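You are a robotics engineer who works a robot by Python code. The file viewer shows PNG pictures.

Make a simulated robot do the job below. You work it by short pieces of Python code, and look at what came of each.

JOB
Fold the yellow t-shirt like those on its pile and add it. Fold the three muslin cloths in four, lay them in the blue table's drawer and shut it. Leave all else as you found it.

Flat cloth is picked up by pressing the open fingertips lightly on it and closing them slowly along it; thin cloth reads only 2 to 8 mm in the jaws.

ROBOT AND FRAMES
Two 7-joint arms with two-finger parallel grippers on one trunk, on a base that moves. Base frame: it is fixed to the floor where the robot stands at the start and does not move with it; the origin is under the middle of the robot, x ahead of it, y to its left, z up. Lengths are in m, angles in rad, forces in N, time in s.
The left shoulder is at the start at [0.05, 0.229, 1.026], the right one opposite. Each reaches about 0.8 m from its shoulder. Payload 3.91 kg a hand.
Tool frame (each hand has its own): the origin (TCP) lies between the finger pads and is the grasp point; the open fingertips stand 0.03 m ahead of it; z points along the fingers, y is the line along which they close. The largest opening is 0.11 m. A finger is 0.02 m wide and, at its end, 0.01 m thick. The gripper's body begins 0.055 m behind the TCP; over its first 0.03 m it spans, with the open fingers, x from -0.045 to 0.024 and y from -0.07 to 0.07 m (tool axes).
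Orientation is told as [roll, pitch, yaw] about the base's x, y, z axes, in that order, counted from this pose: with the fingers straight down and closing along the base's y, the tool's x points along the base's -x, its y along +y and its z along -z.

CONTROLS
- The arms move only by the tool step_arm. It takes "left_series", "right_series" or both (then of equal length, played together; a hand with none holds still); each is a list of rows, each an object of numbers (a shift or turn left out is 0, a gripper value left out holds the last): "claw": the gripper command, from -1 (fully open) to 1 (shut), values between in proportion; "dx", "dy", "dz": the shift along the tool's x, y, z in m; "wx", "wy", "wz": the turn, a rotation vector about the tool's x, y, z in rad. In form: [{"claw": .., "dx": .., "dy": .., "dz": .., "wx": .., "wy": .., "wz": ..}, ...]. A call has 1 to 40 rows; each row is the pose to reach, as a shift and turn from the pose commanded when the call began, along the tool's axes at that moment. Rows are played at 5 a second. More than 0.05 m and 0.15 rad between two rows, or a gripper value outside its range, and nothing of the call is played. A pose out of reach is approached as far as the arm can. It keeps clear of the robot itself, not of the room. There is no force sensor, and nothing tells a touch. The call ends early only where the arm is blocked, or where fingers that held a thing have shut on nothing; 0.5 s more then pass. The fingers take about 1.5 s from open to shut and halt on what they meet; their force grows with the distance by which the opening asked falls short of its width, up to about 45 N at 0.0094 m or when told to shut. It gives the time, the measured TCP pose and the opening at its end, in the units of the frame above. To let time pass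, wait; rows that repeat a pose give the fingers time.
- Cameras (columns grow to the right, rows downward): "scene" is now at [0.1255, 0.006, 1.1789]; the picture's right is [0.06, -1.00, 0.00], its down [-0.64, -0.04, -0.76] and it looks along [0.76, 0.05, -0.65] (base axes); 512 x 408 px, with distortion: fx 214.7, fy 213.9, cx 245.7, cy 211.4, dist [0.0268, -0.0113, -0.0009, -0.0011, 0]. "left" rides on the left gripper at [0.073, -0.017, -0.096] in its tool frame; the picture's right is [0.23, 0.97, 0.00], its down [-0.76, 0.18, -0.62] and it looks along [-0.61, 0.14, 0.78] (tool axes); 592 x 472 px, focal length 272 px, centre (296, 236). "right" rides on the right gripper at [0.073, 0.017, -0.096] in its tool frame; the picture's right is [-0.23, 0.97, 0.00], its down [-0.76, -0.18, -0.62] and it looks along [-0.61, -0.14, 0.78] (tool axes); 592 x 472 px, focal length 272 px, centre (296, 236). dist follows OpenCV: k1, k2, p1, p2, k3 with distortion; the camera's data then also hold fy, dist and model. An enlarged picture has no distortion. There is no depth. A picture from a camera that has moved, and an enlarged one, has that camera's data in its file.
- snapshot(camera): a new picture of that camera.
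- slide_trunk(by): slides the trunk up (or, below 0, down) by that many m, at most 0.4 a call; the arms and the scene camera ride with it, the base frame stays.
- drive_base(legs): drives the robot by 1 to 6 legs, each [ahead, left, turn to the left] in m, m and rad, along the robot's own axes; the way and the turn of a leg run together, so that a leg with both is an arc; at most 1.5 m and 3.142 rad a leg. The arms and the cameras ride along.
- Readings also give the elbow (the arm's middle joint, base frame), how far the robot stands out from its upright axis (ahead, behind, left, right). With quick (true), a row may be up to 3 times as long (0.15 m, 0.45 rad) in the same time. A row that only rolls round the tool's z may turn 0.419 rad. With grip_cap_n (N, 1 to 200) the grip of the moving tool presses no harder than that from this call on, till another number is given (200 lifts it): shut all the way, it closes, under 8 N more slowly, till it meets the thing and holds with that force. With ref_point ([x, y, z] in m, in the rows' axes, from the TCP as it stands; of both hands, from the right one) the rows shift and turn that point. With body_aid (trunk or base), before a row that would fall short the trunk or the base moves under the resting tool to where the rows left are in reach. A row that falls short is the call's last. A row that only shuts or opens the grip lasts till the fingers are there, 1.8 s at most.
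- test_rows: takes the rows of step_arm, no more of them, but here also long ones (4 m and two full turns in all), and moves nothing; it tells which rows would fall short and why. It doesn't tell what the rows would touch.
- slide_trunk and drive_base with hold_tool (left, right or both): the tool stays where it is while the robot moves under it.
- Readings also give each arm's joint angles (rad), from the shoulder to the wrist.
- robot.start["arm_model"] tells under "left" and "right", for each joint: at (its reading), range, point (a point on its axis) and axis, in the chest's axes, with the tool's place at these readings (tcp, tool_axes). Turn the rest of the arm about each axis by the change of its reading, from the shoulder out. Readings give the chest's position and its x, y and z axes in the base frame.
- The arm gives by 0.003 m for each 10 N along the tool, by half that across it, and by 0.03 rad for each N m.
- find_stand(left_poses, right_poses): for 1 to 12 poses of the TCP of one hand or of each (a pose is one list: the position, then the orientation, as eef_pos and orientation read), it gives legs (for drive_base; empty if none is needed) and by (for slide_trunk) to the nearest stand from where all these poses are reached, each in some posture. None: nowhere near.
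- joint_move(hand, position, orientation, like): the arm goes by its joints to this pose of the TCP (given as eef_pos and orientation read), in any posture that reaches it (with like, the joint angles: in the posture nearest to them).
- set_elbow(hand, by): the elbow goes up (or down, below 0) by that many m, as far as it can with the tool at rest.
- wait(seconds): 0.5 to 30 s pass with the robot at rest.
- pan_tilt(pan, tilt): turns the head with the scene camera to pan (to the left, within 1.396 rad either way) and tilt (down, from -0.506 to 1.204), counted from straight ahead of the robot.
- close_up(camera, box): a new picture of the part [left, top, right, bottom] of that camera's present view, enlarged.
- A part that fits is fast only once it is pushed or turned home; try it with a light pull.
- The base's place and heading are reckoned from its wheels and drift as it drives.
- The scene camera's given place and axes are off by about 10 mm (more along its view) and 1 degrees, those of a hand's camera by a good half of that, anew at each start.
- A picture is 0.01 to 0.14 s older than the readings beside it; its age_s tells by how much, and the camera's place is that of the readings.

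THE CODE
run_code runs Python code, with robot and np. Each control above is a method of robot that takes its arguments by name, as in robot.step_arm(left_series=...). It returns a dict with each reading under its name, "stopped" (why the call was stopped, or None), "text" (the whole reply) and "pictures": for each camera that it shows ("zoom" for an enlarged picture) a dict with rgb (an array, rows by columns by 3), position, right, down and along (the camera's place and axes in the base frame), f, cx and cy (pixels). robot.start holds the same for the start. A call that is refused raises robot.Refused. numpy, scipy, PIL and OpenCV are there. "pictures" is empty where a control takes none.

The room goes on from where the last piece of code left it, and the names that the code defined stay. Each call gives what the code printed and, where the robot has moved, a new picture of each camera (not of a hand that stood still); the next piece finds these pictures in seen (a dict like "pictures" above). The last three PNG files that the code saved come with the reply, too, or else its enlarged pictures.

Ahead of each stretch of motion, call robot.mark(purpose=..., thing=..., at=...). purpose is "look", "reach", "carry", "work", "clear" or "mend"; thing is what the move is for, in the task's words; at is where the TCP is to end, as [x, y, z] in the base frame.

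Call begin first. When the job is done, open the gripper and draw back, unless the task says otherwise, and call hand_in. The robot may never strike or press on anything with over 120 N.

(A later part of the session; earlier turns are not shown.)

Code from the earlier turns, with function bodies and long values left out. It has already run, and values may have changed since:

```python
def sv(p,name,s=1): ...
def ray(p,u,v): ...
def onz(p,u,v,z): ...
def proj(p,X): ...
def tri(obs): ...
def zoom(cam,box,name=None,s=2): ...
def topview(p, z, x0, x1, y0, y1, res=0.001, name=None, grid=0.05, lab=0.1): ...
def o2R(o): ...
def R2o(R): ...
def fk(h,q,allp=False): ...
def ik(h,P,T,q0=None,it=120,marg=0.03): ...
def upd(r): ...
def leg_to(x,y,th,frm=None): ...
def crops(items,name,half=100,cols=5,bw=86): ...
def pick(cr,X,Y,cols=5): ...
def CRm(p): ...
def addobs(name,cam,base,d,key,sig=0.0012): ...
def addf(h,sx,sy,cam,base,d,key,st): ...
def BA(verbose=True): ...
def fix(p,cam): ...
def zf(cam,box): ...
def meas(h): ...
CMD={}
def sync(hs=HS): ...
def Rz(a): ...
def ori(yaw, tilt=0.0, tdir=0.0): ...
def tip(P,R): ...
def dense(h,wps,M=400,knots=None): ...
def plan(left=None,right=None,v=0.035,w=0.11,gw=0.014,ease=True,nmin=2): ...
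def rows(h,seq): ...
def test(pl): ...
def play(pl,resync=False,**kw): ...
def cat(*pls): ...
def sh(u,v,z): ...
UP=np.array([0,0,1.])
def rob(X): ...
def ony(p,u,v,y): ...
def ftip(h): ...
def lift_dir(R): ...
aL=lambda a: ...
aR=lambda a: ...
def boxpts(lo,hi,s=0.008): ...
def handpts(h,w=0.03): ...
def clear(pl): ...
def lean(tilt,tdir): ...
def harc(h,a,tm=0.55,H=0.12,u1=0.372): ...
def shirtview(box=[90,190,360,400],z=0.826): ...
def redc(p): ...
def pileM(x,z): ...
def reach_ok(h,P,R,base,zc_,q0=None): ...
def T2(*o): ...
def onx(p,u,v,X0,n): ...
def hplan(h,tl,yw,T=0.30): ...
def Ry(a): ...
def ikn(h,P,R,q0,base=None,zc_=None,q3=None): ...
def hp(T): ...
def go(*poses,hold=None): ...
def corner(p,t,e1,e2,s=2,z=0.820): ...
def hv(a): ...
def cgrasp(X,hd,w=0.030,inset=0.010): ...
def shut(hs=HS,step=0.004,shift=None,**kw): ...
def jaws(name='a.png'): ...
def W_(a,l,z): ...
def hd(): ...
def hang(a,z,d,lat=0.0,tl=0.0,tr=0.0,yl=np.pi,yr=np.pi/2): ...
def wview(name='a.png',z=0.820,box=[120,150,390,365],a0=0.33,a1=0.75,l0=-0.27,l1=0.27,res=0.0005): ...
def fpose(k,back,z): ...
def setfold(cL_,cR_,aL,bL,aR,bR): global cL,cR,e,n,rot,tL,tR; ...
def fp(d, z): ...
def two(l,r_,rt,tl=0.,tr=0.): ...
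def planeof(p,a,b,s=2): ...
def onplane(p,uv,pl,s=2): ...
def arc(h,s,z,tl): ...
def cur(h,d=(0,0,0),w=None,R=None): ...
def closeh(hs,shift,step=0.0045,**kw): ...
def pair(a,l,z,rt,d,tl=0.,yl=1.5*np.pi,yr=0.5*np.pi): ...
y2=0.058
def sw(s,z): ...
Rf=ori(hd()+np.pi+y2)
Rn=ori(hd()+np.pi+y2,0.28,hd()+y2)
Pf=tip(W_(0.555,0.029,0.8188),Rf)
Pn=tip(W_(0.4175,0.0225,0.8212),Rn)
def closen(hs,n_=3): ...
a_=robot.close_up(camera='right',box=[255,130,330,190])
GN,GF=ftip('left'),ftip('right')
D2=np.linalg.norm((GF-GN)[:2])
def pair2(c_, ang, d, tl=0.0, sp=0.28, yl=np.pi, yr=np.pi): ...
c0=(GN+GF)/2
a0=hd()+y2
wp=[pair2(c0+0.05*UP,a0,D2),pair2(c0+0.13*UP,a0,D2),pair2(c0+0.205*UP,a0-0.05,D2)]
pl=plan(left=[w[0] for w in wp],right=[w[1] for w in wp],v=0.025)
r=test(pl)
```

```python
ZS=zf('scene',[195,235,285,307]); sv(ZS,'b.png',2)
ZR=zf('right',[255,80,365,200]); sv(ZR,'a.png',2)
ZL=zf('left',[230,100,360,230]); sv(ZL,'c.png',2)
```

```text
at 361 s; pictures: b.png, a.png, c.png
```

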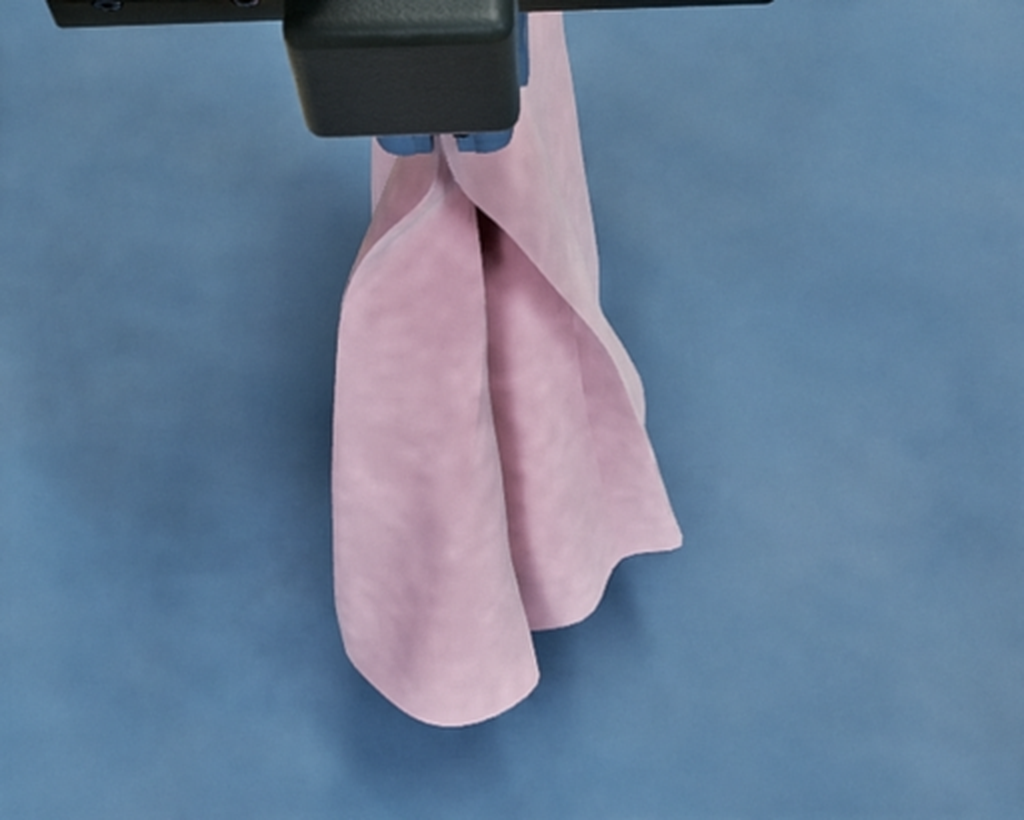

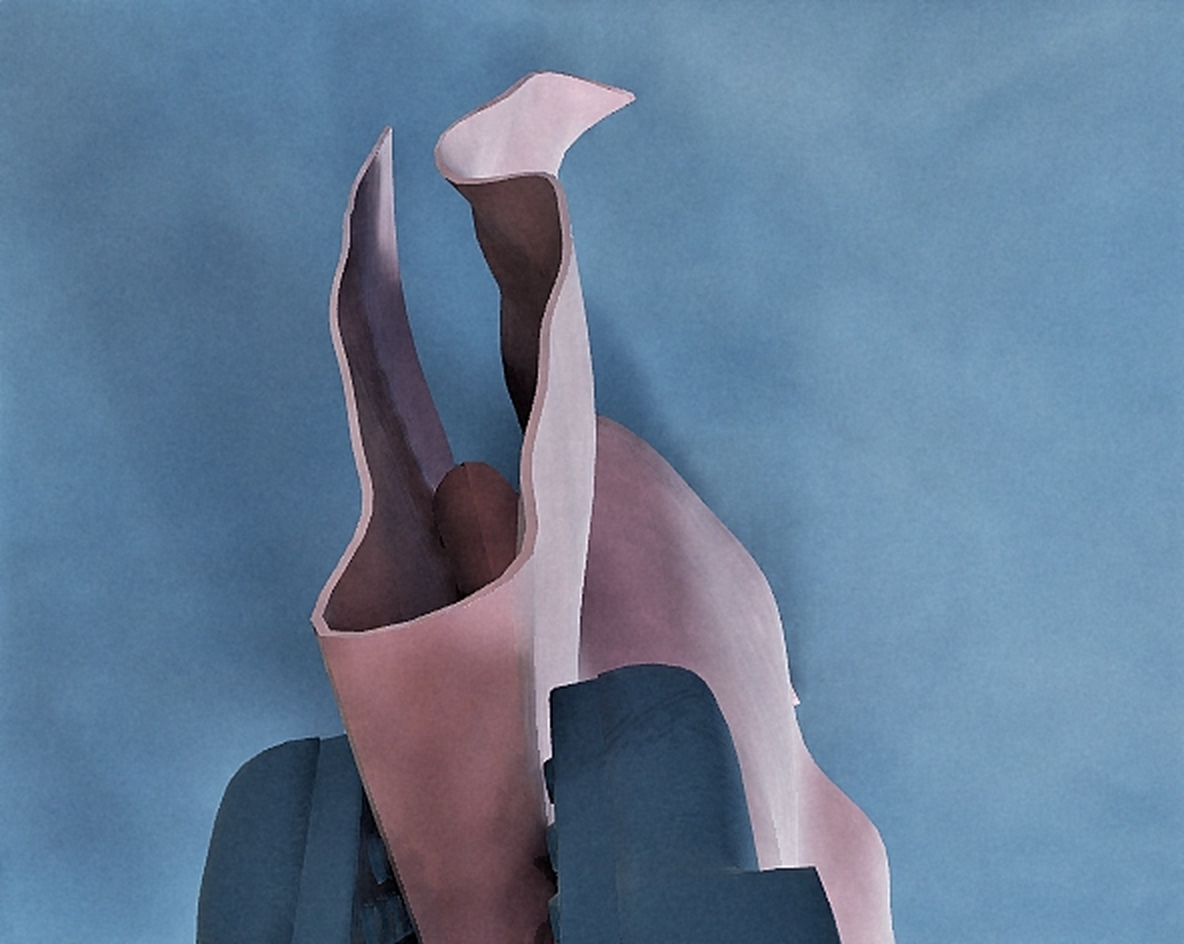

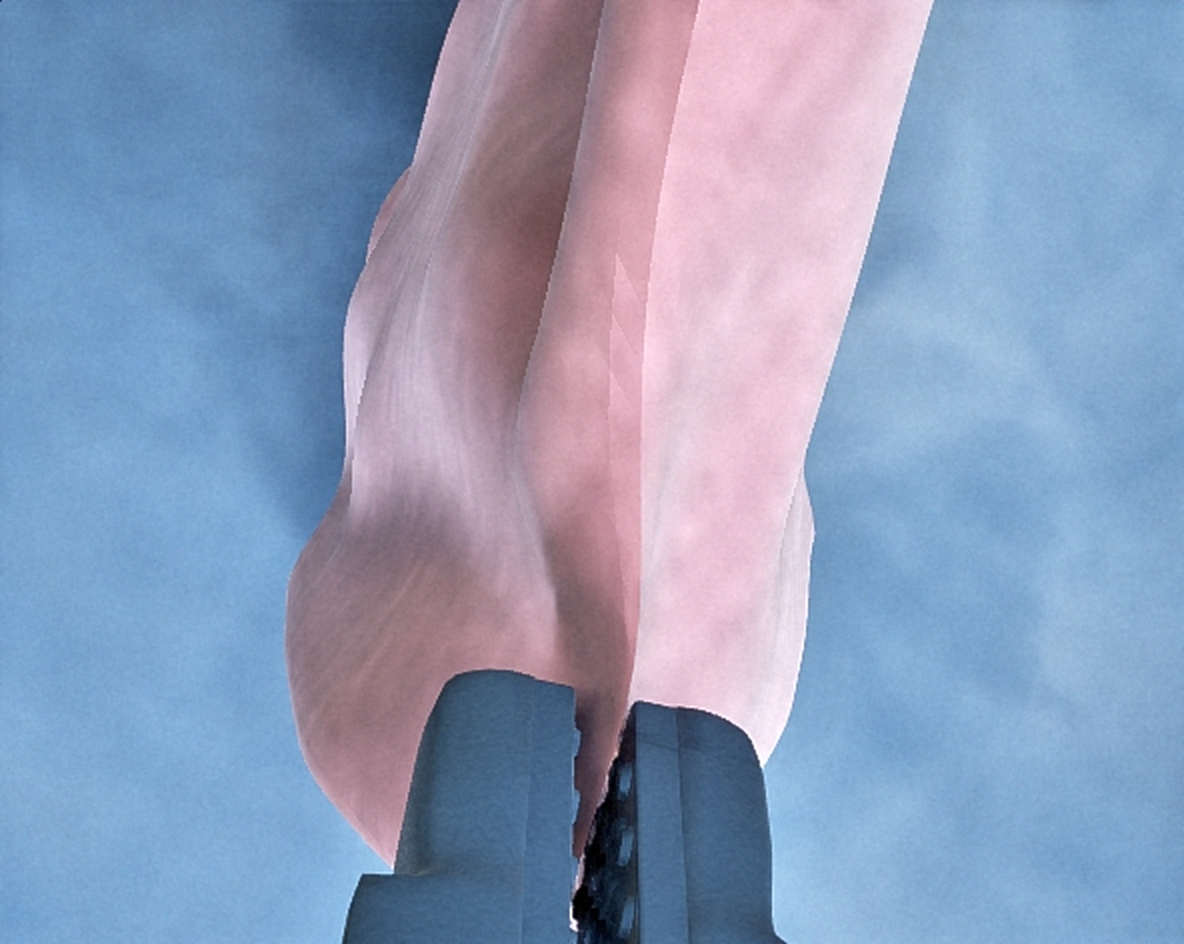

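```python
def HP(a,l,z,yaw,tl,td):   # fingertip pose in the robot frame
    R=ori(hd()+yaw,tl,hd()+td); return tip(W_(a,l,z),R),R
print(rob(ftip('left')),rob(ftip('right')))
Lw=[(*HP(0.418,0.025,1.035,np.pi,0.35,0),0.0),(*HP(0.425,0.025,1.03,np.pi,0.55,0),0.0)]
Rw=[(*HP(0.545,0.025,1.075,np.pi,0.18,0),0.0),(*HP(0.525,0.025,1.115,np.pi,0.45,0),0.0)]
pl=plan(left=Lw,right=Rw,v=0.025); test(pl); clear(pl)
# whole way, for the reach test only
Lw2=Lw+[(*HP(0.42,0.025,1.035,np.pi,0.55,0),0.05),(*HP(0.375,0.06,1.09,np.pi-0.2,0.55,-0.3),0.05),(*HP(0.40,0.17,1.08,0.75*np.pi,0.8,-1.0),0.06),(*HP(0.47,0.13,1.02,0.5*np.pi,1.25,-np.pi/2),0.07)]
Rw2=Rw+[(*HP(0.527,0.025,1.117,np.pi,0.45,0),0.0),(*HP(0.53,0.01,1.14,np.pi+0.2,0.5,0.2),0.0),(*HP(0.51,-0.03,1.18,1.25*np.pi,0.6,0.8),0.0),(*HP(0.47,-0.06,1.20,1.5*np.pi,0.7,np.pi/2),0.0)]
pl=plan(left=Lw2,right=Rw2,v=0.03,w=0.12); test(pl); clear(pl)
```

```text
[0.4174 0.0252 1.026 ] [0.5551 0.0263 1.024 ]
7 rows: every row is in reach
hand-hand min 0.002 (end 0.003), lowest body z 1.079
25 rows: left hand would fall short: row 14, 15 (row 14: joint 4 at its end (1 is at the shoulder); short by 0.029 m and 0.122 rad; another posture of the arm reaches the last pose; with body_aid the robot looks for a place from which the rows are in reach)
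hand-hand min 0.003 (end 0.253), lowest body z 1.004
at 361 s; pictures: scene
```

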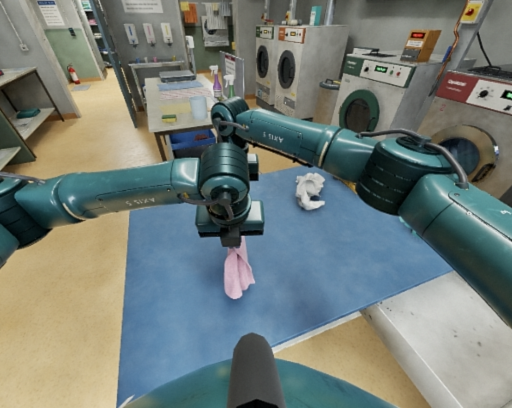

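```python
Lw=[cur('left',0.003*UP,0.035),(*HP(0.405,0.05,1.06,np.pi-0.1,0.28,-0.2),0.045),(*HP(0.41,0.15,1.06,0.8*np.pi,0.55,-1.0),0.055),(*HP(0.45,0.15,1.03,0.62*np.pi,0.95,-1.45),0.065),(*HP(0.47,0.13,1.02,0.5*np.pi,1.25,-np.pi/2),0.07)]
Rw=[cur('right',0.003*UP+0.002*hv(hd()),0.0),(*HP(0.562,0.02,1.05,np.pi+0.05,0.02,0.0),0.0),(*HP(0.55,-0.01,1.11,np.pi+0.4,0.25,0.4),0.0),(*HP(0.51,-0.04,1.165,np.pi+1.0,0.5,1.0),0.0),(*HP(0.47,-0.06,1.20,1.5*np.pi,0.7,np.pi/2),0.0)]
pl=plan(left=Lw,right=Rw,v=0.03,w=0.12); r=test(pl); c_=clear(pl)
if 'every row' in r['text'] and c_>0.02:
    robot.mark(purpose='mend',thing='pink muslin cloth',at=list(Lw[-1][0]))
    play(pl)
    Z=zf('scene',[170,130,350,310]); sv(Z,'b.png',2)
```

```text
22 rows: every row is in reach
hand-hand min 0.027 (end 0.253), lowest body z 1.004
left pos [1.0033 0.8615 1.0285] err [-0.001  -0.0002 -0.001 ] rot [0.0012 0.0026 0.0027] w 0.069 q [0.771, 0.929, -0.911, 1.58, -0.796, 1.087, -1.421] elb [0.8879, 1.2559, 1.1039]
right pos [0.9027 0.6467 1.2217] err [-0.0005  0.0003 -0.0012] rot [-0.0012  0.0022  0.0051] w 0.0025 q [1.471, 0.66, -1.011, 1.665, -1.234, 1.478, -0.522] elb [0.6151, 0.419, 1.2231]
t 366.0 chest [0.5111, 0.9158, 1.2378]
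at 366 s; pictures: scene, right, left, b.png
```

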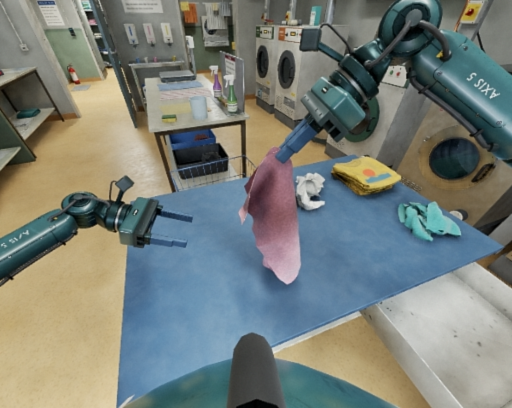

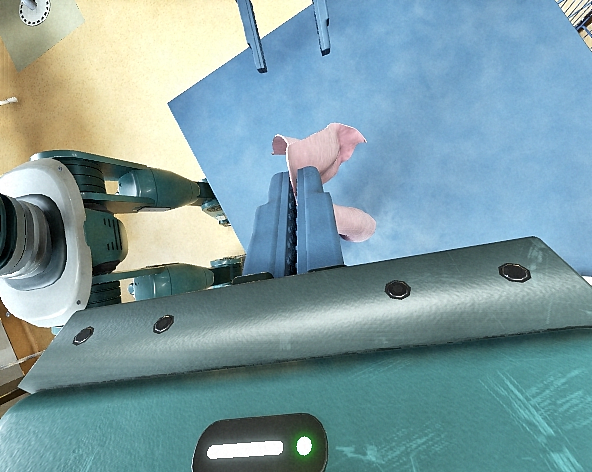

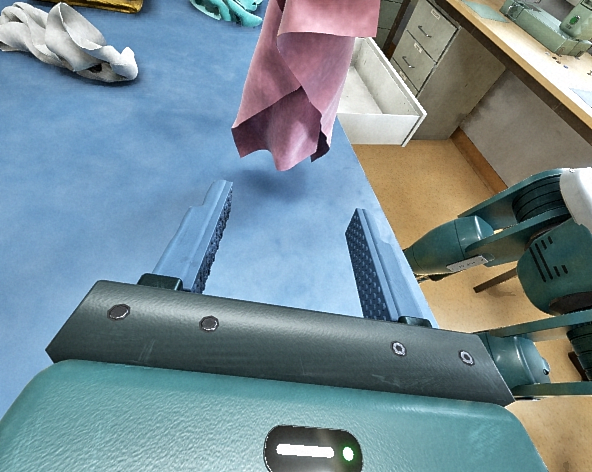

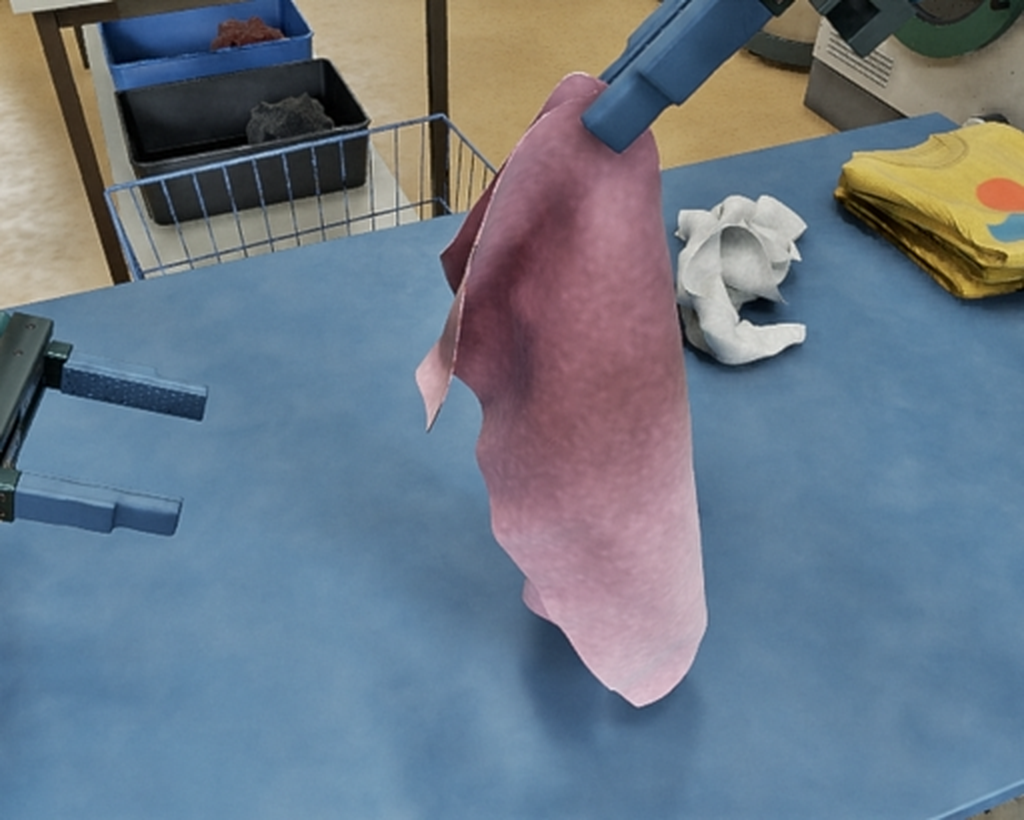

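```python
ZR=zf('right',[255,100,385,204]); sv(ZR,'a.png',2)
ZS=zf('scene',[225,165,285,225]); sv(ZS,'b.png',2)
ZL=zf('left',[220,0,400,180]); sv(ZL,'c.png',2)
```

```text
at 368 s; pictures: a.png, b.png, c.png
```

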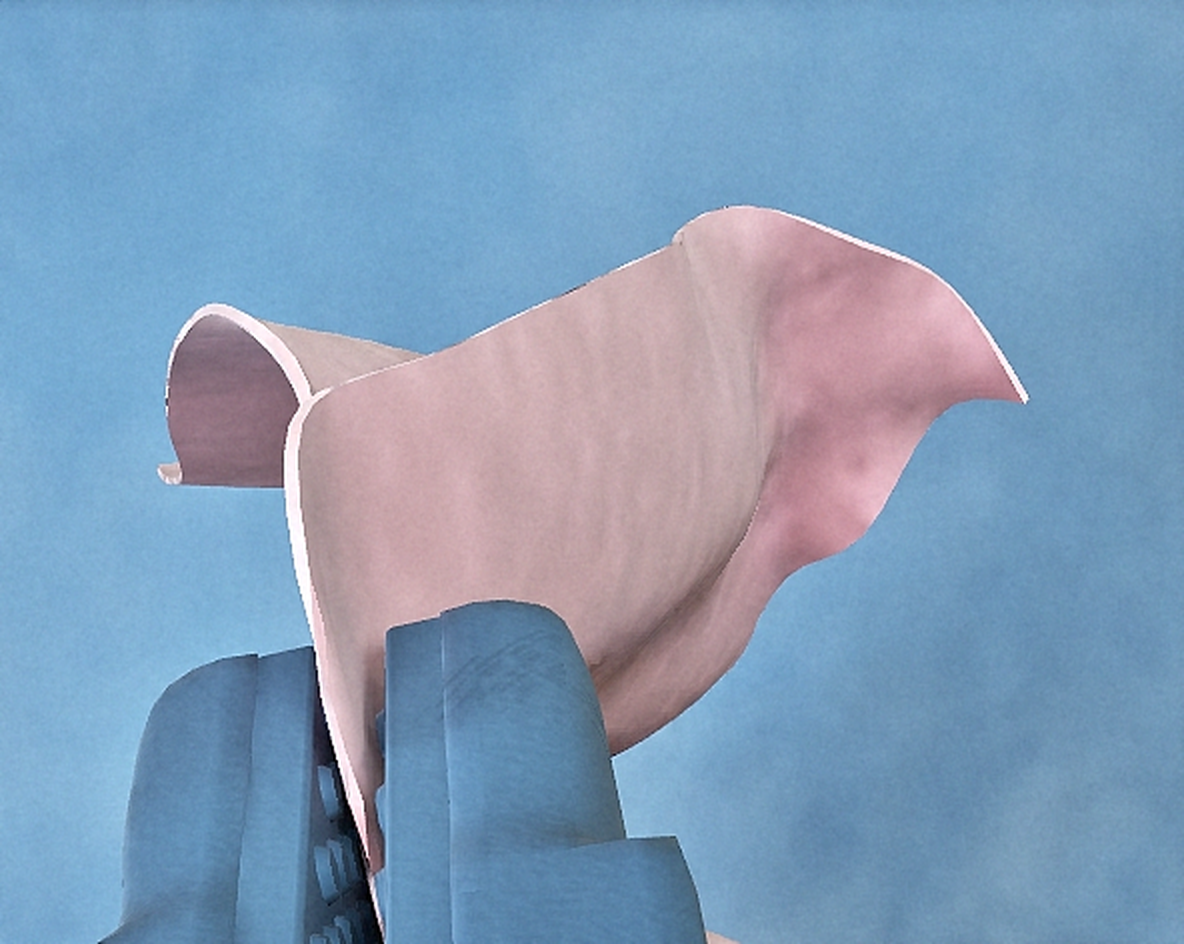

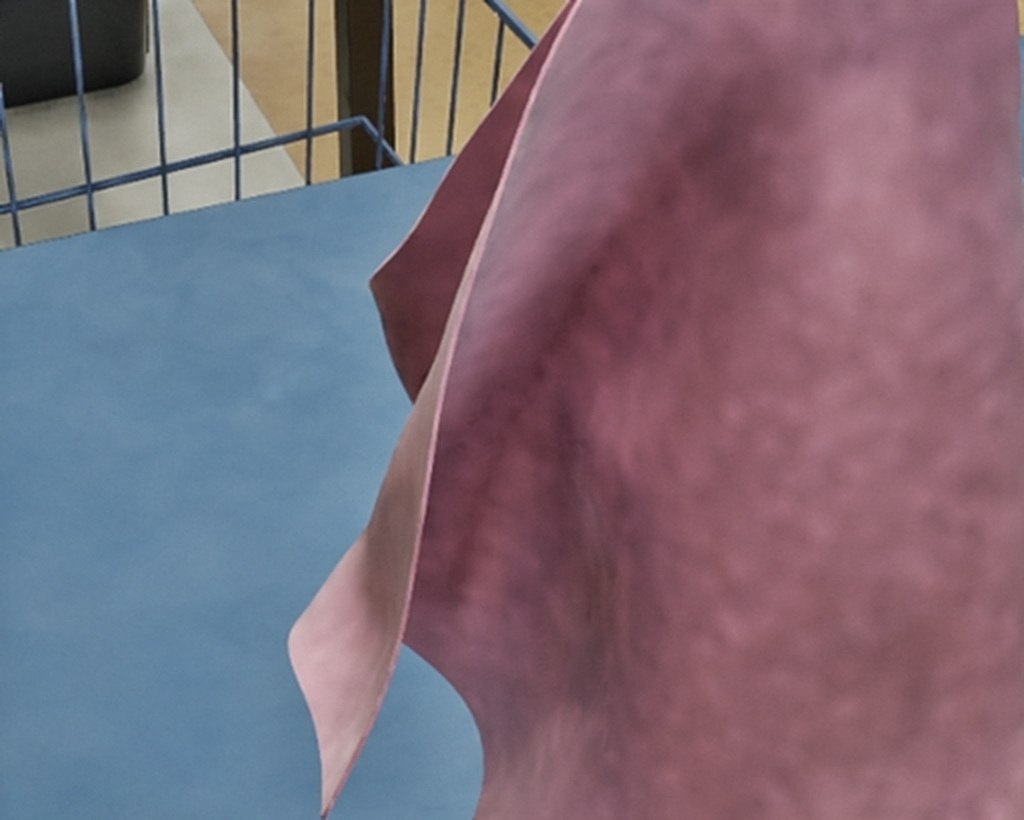

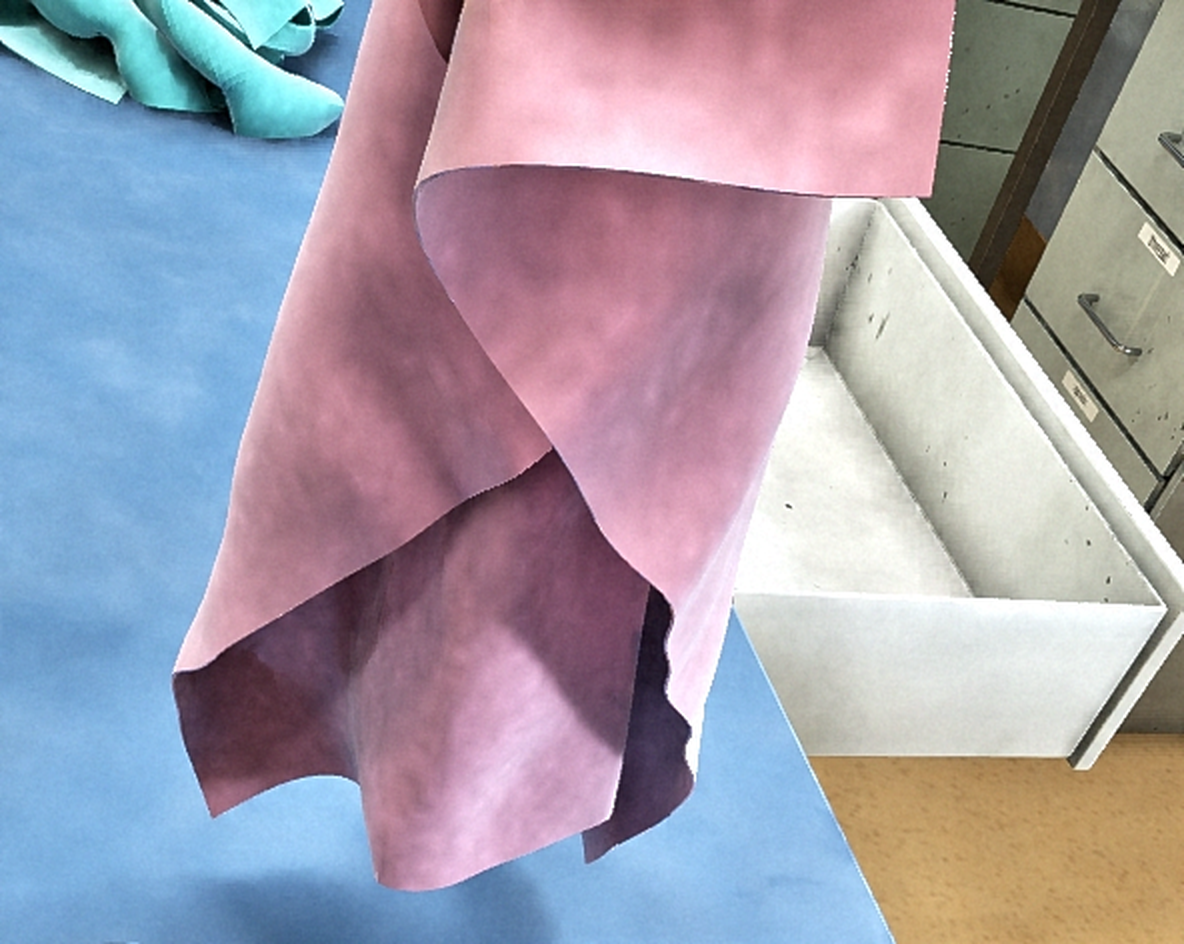

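```python
print('near corner',rob(T2((ZR,160,470,2),(ZS,325,817,2),(ZL,932,196,2))))
print('far corner?',rob(T2((ZR,1027,402,2),(ZS,371,283,2))))
print('nose',rob(T2((ZS,289,645,2),(ZL,420,185,2))))
print('nose2',rob(T2((ZS,403,642,2),(ZL,440,270,2))))
print('low near',rob(T2((Z,640,706,2),(ZL,588,862,2))))
for uv in[(1027,402),(930,270),(745,207),(680,238),(440,352),(305,405),(215,308),(168,400)]:
    print(uv,[rob(onz(ZR,uv[0]/2,uv[1]/2,z)).round(3) for z in(1.18,1.12,1.06)])
for uv in[(371,283),(412,400)]:
    o,d=ray(ZS,uv[0]/2,uv[1]/2); print(uv,[proj(ZR,o+d*t_)[0].round()*2 for t_ in(0.45,0.5,0.55,0.6)],[rob(o+d*t_).round(3) for t_ in(0.45,0.5,0.55,0.6)])
```

```text
[0.9087 0.742  1.0692] [0.0013 0.0009 0.0008]
near corner [0.4343 0.0095 1.0692]
[0.9856 0.6886 1.0981] [0.0071 0.0071]
far corner? [ 0.5267 -0.0062  1.0981]
[0.9667 0.7205 1.0528] [0.0037 0.0037]
nose [0.496  0.0147 1.0528]
[0.9603 0.7042 1.0423] [0.0038 0.0038]
nose2 [ 0.4971 -0.0028  1.0423]
[0.8478 0.636  0.8407] [0.0002 0.0002]
low near [ 0.4243 -0.1123  0.8407]
(1027, 402) [array([ 0.511, -0.04 ,  1.18 ]), array([ 0.521, -0.02 ,  1.12 ]), array([ 0.531, -0.001,  1.06 ])]
(930, 270) [array([ 0.507, -0.03 ,  1.18 ]), array([ 0.515, -0.007,  1.12 ]), array([0.523, 0.016, 1.06 ])]
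(745, 207) [array([ 0.496, -0.023,  1.18 ]), array([0.501, 0.002, 1.12 ]), array([0.505, 0.028, 1.06 ])]
(680, 238) [array([ 0.492, -0.024,  1.18 ]), array([0.494, 0.001, 1.12 ]), array([0.497, 0.026, 1.06 ])]
(440, 352) [array([ 0.475, -0.028,  1.18 ]), array([ 0.472, -0.004,  1.12 ]), array([0.468, 0.02 , 1.06 ])]
(305, 405) [array([ 0.466, -0.029,  1.18 ]), array([ 0.459, -0.006,  1.12 ]), array([0.452, 0.017, 1.06 ])]
(215, 308) [array([ 0.461, -0.021,  1.18 ]), array([0.452, 0.005, 1.12 ]), array([0.443, 0.031, 1.06 ])]
(168, 400) [array([ 0.457, -0.027,  1.18 ]), array([ 0.447, -0.003,  1.12 ]), array([0.436, 0.021, 1.06 ])]
(371, 283) [array([646., 224.]), array([1084.,  244.]), array([1446.,  262.]), array([1750.,  276.])] [array([0.492, 0.   , 1.126]), array([0.533, 0.   , 1.098]), array([0.574, 0.   , 1.069]), array([0.615, 0.001, 1.04 ])]
(412, 400) [array([552., 378.]), array([958., 398.]), array([1294.,  416.]), array([1578.,  430.])] [array([ 0.481, -0.006,  1.112]), array([ 0.521, -0.006,  1.081]), array([ 0.561, -0.007,  1.051]), array([ 0.6  , -0.007,  1.021])]
at 368 s; pictures: none, as the robot has not moved
```

```python
def frame(b,t):
    z=np.array(b,float)/np.linalg.norm(b); x_=np.array(t,float)-z*(z@t); x_/=np.linalg.norm(x_); return np.stack([x_,np.cross(z,x_),z],1)
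M0=ftip('right'); C1=W_(0.4343,0.0095,1.0692); Rw_=Rz(hd())
b0=Rw_@np.array([0.95,0.15,-0.25]); t0=Rw_@np.array([0.25,-0.25,0.93])
turn=-0.95; M1=W_(0.50,-0.03,1.19); Q=Rz(turn)
C1n=M1+Q@(C1-M0); Rg=frame(Q@b0,Q@t0); Rr=Q@CMD['right'][1]
pre=C1n-0.055*Rg[:,2]+0.011*Rg[:,0]
print(rob(C1n),rob(pre))
pl=plan(left=[(tip(pre,Rg),Rg,0.045)],right=[(tip(M1,Rr),Rr,0.0)],v=0.025,w=0.09); r=test(pl); c_=clear(pl)
if 'every row' in r['text'] and c_>0.02:
    robot.mark(purpose='reach',thing='pink muslin cloth',at=list(tip(C1n+0.022*Rg[:,2],Rg)))
    play(pl)
    Z=zf('scene',[170,130,350,310]); sv(Z,'b.png',2)
```

```text
[0.5358 0.0395 1.0592] [0.498  0.0733 1.0832]
13 rows: every row is in reach
hand-hand min 0.125 (end 0.125), lowest body z 1.005
left pos [0.9832 0.7998 1.0899] err [-0.0006 -0.0003 -0.0009] rot [0.001  0.0032 0.003 ] w 0.046 q [0.717, 0.969, -0.955, 2.196, -2.573, 0.476, 0.288] elb [0.878, 1.269, 1.1031]
right pos [0.9316 0.6748 1.2117] err [-0.0007 -0.     -0.0012] rot [-0.0023 -0.0004  0.0009] w 0.0025 q [1.607, 0.588, -1.211, 1.958, -1.873, 1.395, 0.742] elb [0.635, 0.432, 1.2539]
t 370.7 chest [0.5111, 0.9157, 1.2373]
at 371 s; pictures: scene, right, left, b.png
```

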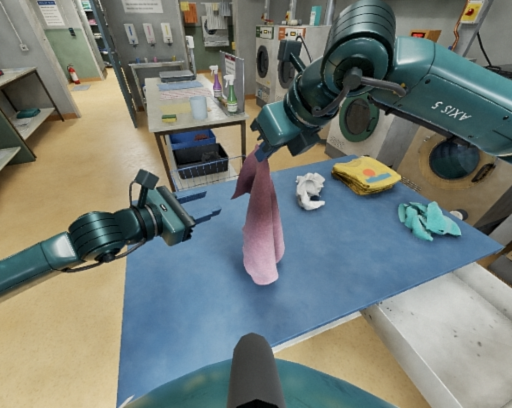

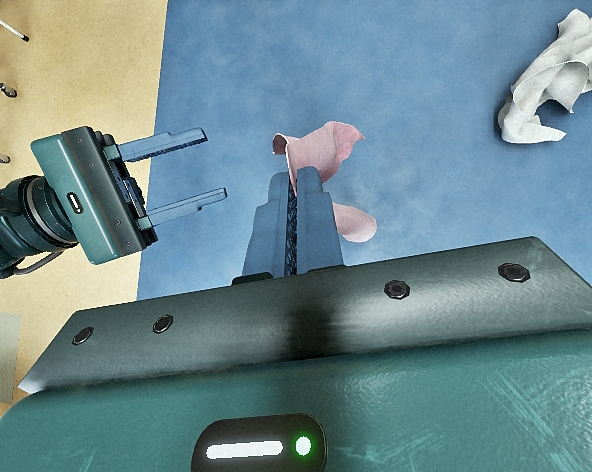

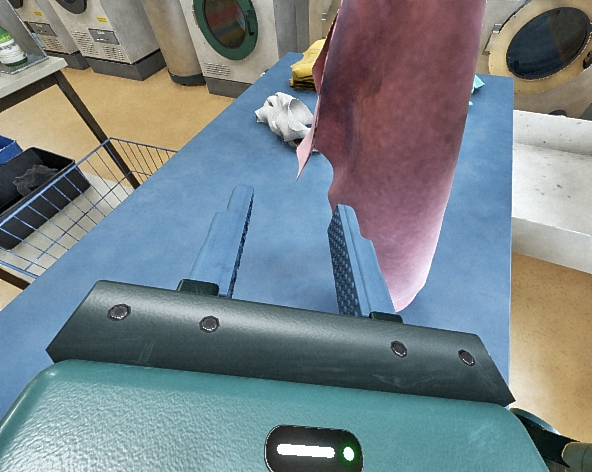

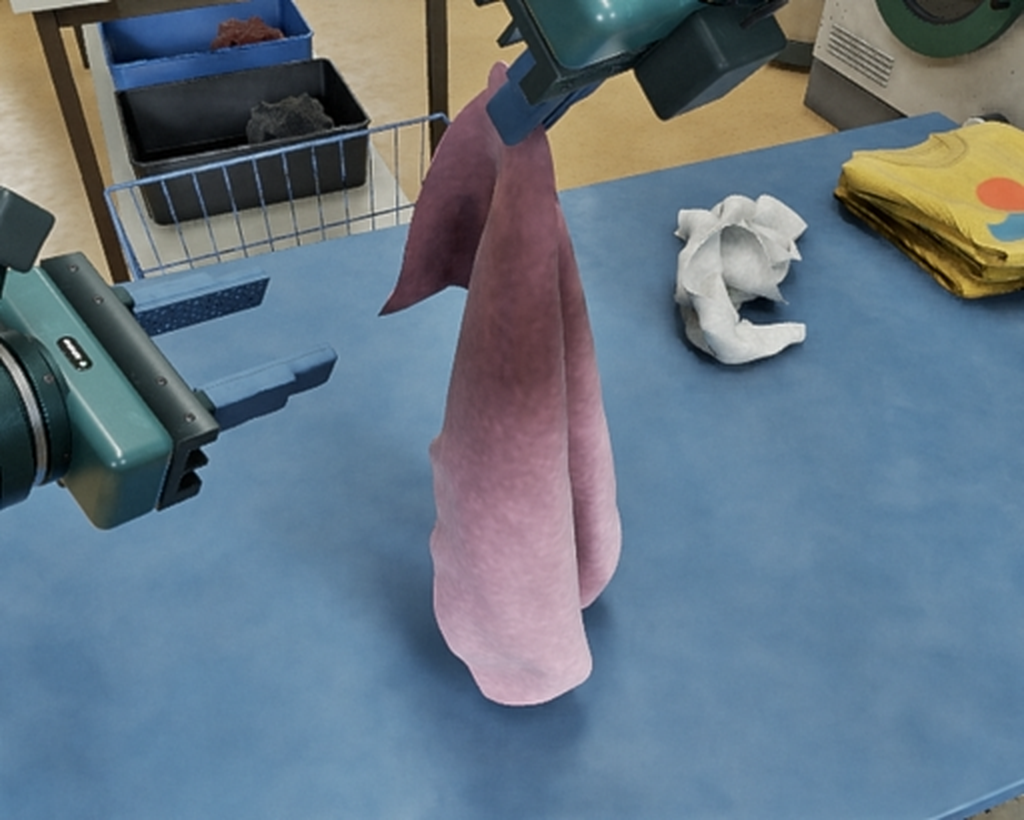

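```python
ZL=zf('left',[260,100,370,188]); sv(ZL,'a.png',2)
ZS=zf('scene',[215,160,275,208]); sv(ZS,'b.png',2)
```

```text
at 372 s; pictures: a.png, b.png
```

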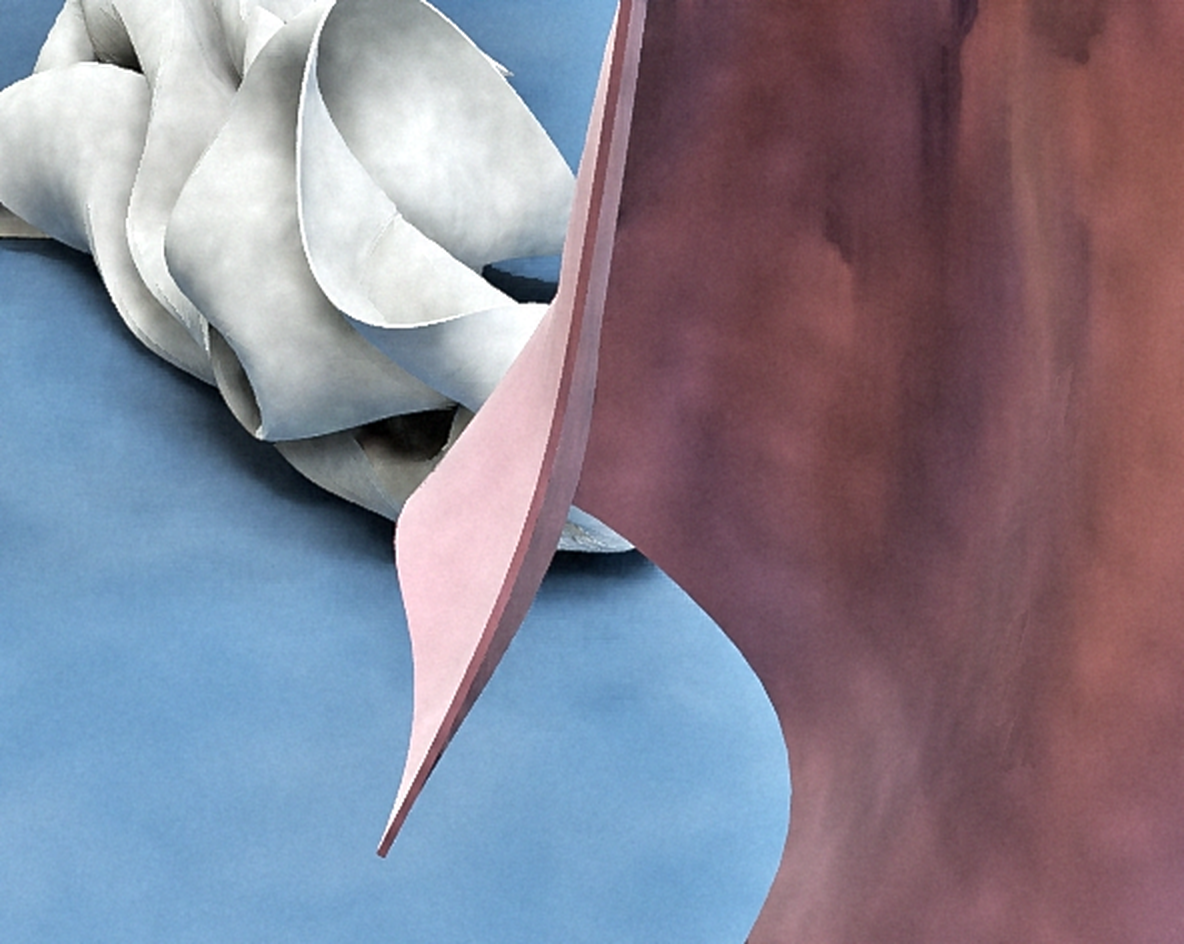

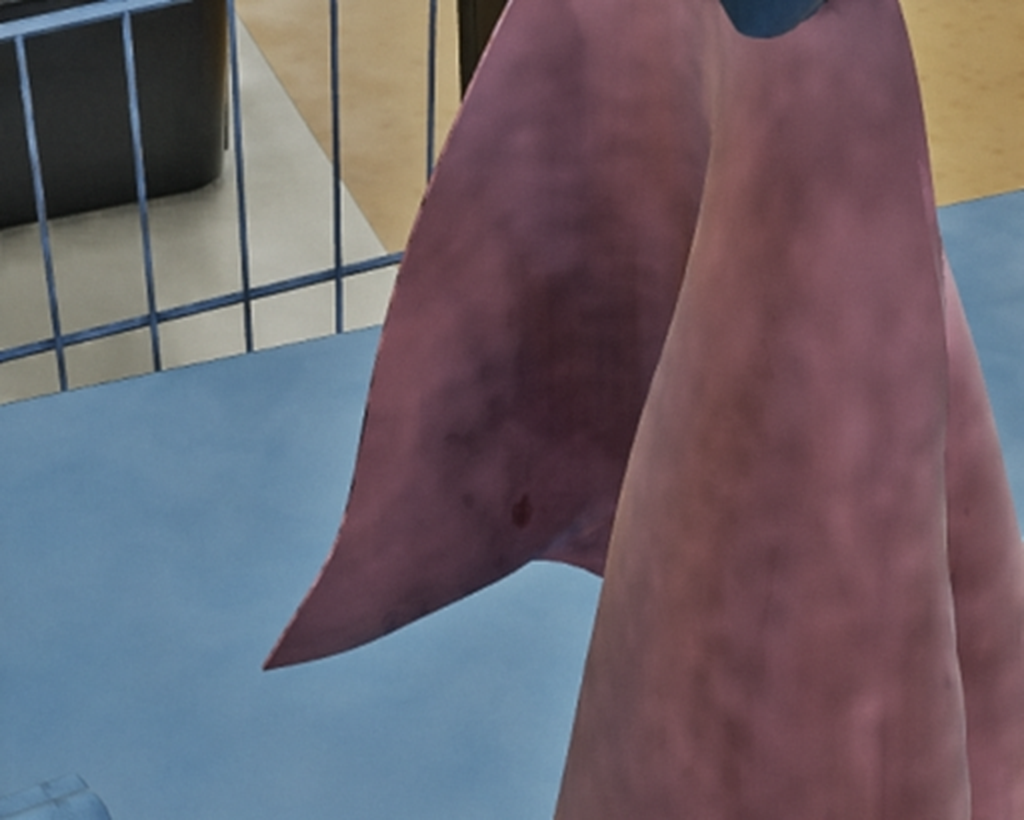

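```python
def curve3(pa,pts_a,pb,poly_b,s=2):
    # points of picture a, matched on a polyline of picture b
    out=[]
    pb_=np.array(poly_b,float); tt=np.linspace(0,len(pb_)-1,60*len(pb_)); dens=np.stack([np.interp(tt,np.arange(len(pb_)),pb_[:,k]) for k in(0,1)],1)
    for u,v in pts_a:
        best=min((tri([(pa,u/s,v/s),(pb,q[0]/s,q[1]/s)]) for q in dens),key=lambda z:sum(z[1])); out.append(best[0])
    return np.array(out)
C=T2((ZL,381,856,2),(ZS,263,669,2)); P,R=CMD['left']
print('corner in tool',R.T@(C-P))
up_=curve3(ZS,[(330,555),(360,440),(400,265)],ZL,[(381,856),(480,655),(530,530),(560,400),(590,220),(625,0)])
bo_=curve3(ZS,[(340,652),(430,615),(530,562)],ZL,[(381,856),(410,745),(412,640),(396,560),(402,510)])
print((up_-C)@R); print((bo_-C)@R)
```

```text
[1.01   0.7236 1.057 ] [0.0001 0.0001]
corner in tool [-0.0117  0.0042  0.0867]
[[ 0.0259  0.0037 -0.0016]
 [ 0.046   0.0019 -0.0035]
 [ 0.0632 -0.003  -0.0006]]
[[0.0001 0.0015 0.0139]
 [0.0022 0.0018 0.0314]
 [0.005  0.0002 0.053 ]]
at 372 s; pictures: none, as the robot has not moved
```

```python
P,R=CMD['left']; Pg=P+R@np.array([-0.001,0.006,0.078])
pl=plan(left=[(P+R@np.array([-0.001,0.005,0.04]),R,0.034),(Pg,R,0.022)],v=0.018); test(pl); clear(pl)
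pl['left'].append((Pg,R,0.0))
play(pl); jaws()
```

```text
6 rows: every row is in reach
hand-hand min 0.081 (end 0.081), lowest body z 1.022
left pos [1.0035 0.7272 1.0673] err [-0.     -0.0005 -0.0013] rot [ 0.0012  0.0035 -0.0009] w 0.0018 q [0.78, 0.7, -1.012, 1.962, -2.611, 0.51, 0.215] elb [0.897, 1.1942, 1.0681]
t 374.1 chest [0.5111, 0.9157, 1.2372]
at 374 s; pictures: scene, left, a.png
```

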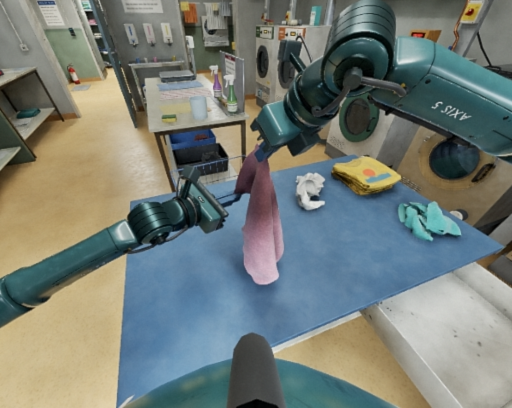

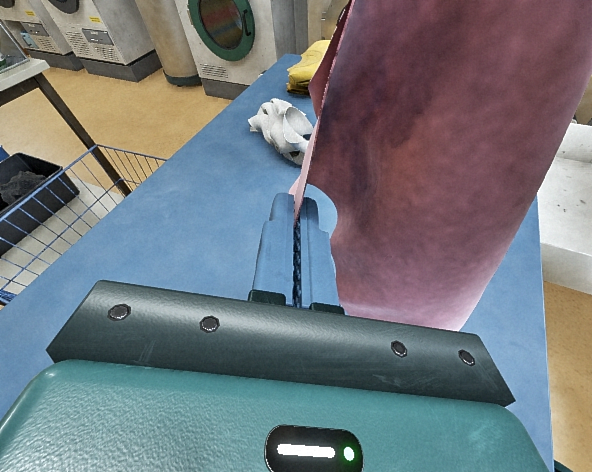

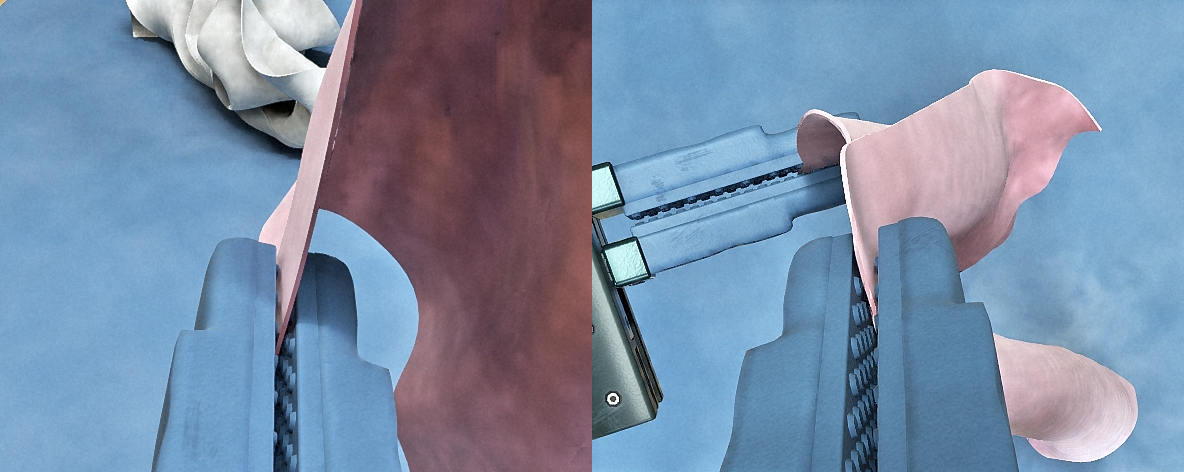

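```python
print(rob(ftip('left')),rob(ftip('right')),np.linalg.norm(ftip('left')-ftip('right')))
H=np.pi/2
for tlL,zz in[(0.3,1.28),(0.5,1.28),(0.7,1.28)]:
    Lw=[(*HP(0.515,0.075,1.13,H+0.35,1.0,-H+0.35),0.0),(*HP(0.485,0.065,1.22,H+0.05,0.75,-H),0.0),(*HP(0.47,0.045,zz-0.005,H,tlL+0.05,-H),0.0),(*HP(0.47,0.043,zz,H,tlL,-H),0.0),(*HP(0.47,0.041,zz+0.003,H,tlL,-H),0.0),(*HP(0.47,0.04,zz+0.005,H,tlL,-H),0.0)]
    Rw=[(*HP(0.49,-0.05,1.185,-H-0.45,0.8,H-0.45),0.0),(*HP(0.475,-0.05,1.15,-H-0.1,1.0,H-0.1),0.0),(*HP(0.47,-0.02,1.15,-H,1.15,H),0.0),(*HP(0.47,-0.03,1.15,-H,1.17,H),0.035),(*HP(0.47,-0.12,1.12,-H,1.25,H),0.045),(*HP(0.47,-0.14,0.99,-H,1.35,H),0.045)]
    pl=plan(left=Lw,right=Rw,v=0.028,w=0.11); r=test(pl); c_=clear(pl)
    print(max(np.linalg.norm((a[0]+0.03*a[1][:,2])-(b[0]+0.03*b[1][:,2])) for a,b in zip(pl['left'],pl['right']) if b[2]<0.004))
    if 'every row' in r['text']: break
print(tlL)
```

```text
[0.5466 0.0161 1.061 ] [ 0.5  -0.03  1.19] 0.14470756510766683
25 rows: every row is in reach
hand-hand min 0.088 (end 0.313), lowest body z 0.965
0.1453496977585259
0.3
at 374 s; pictures: scene
```

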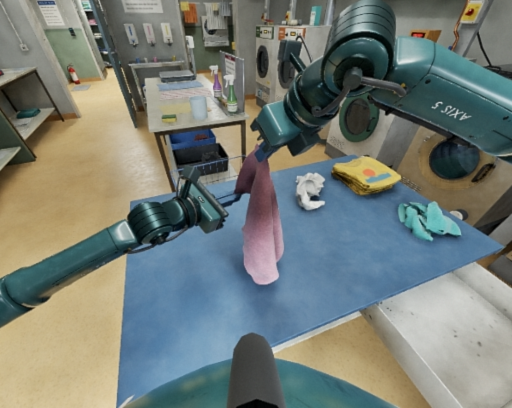

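```python
robot.mark(purpose='mend',thing='pink muslin cloth',at=list(Rw[-1][0]))
play(pl)
Z=zf('scene',[160,110,360,310]); sv(Z,'b.png',2)
```

```text
left pos [0.9577 0.7615 1.3121] err [-0.     -0.001  -0.0016] rot [-0.0006  0.0034  0.0073] w 0.0018 q [1.953, 0.382, -1.3, 1.316, -1.147, 1.777, -0.463] elb [0.9409, 1.0748, 1.3521]
right pos [0.8647 0.5641 0.9953] err [-0.0003 -0.0009 -0.0013] rot [-0.0045 -0.0026  0.0053] w 0.044 q [0.611, 0.836, -0.756, 1.457, -0.796, 1.189, -1.552] elb [0.4891, 0.4289, 1.067]
t 380.2 chest [0.5111, 0.9157, 1.2371]
at 380 s; pictures: scene, right, left, b.png
```

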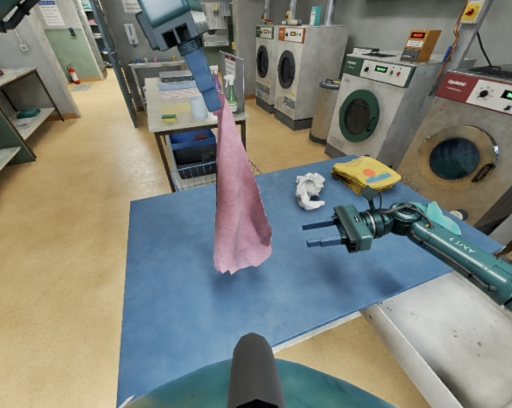

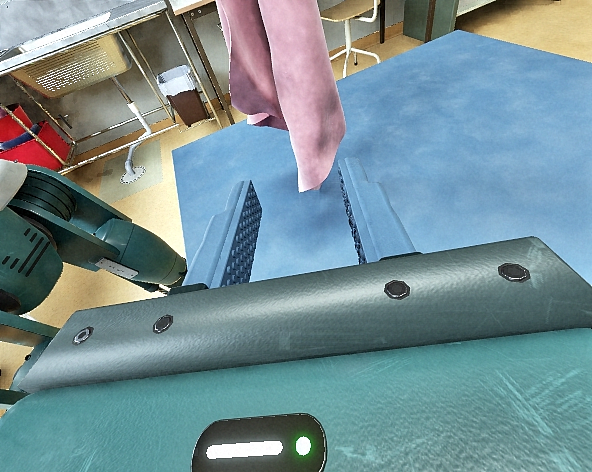

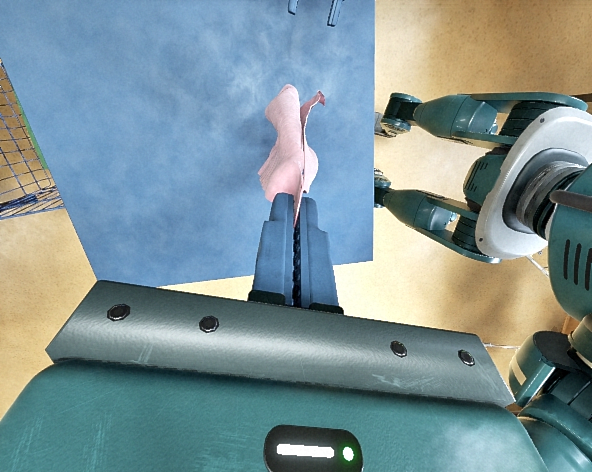

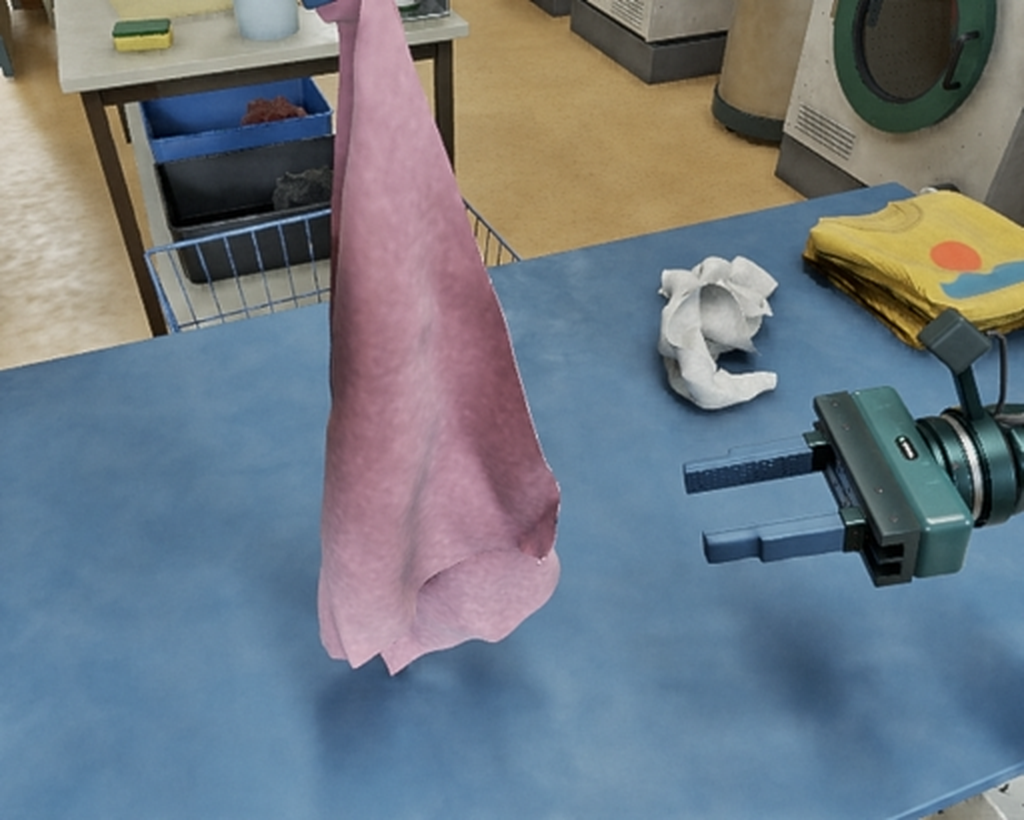

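```python
ZL=zf('left',[265,70,355,142]); sv(ZL,'a.png',2)
ZS=zf('scene',[225,215,295,280]); sv(ZS,'b.png',2)
ZR=zf('right',[190,0,400,200]); sv(ZR,'c.png',2)
```

```text
at 383 s; pictures: a.png, b.png, c.png
```

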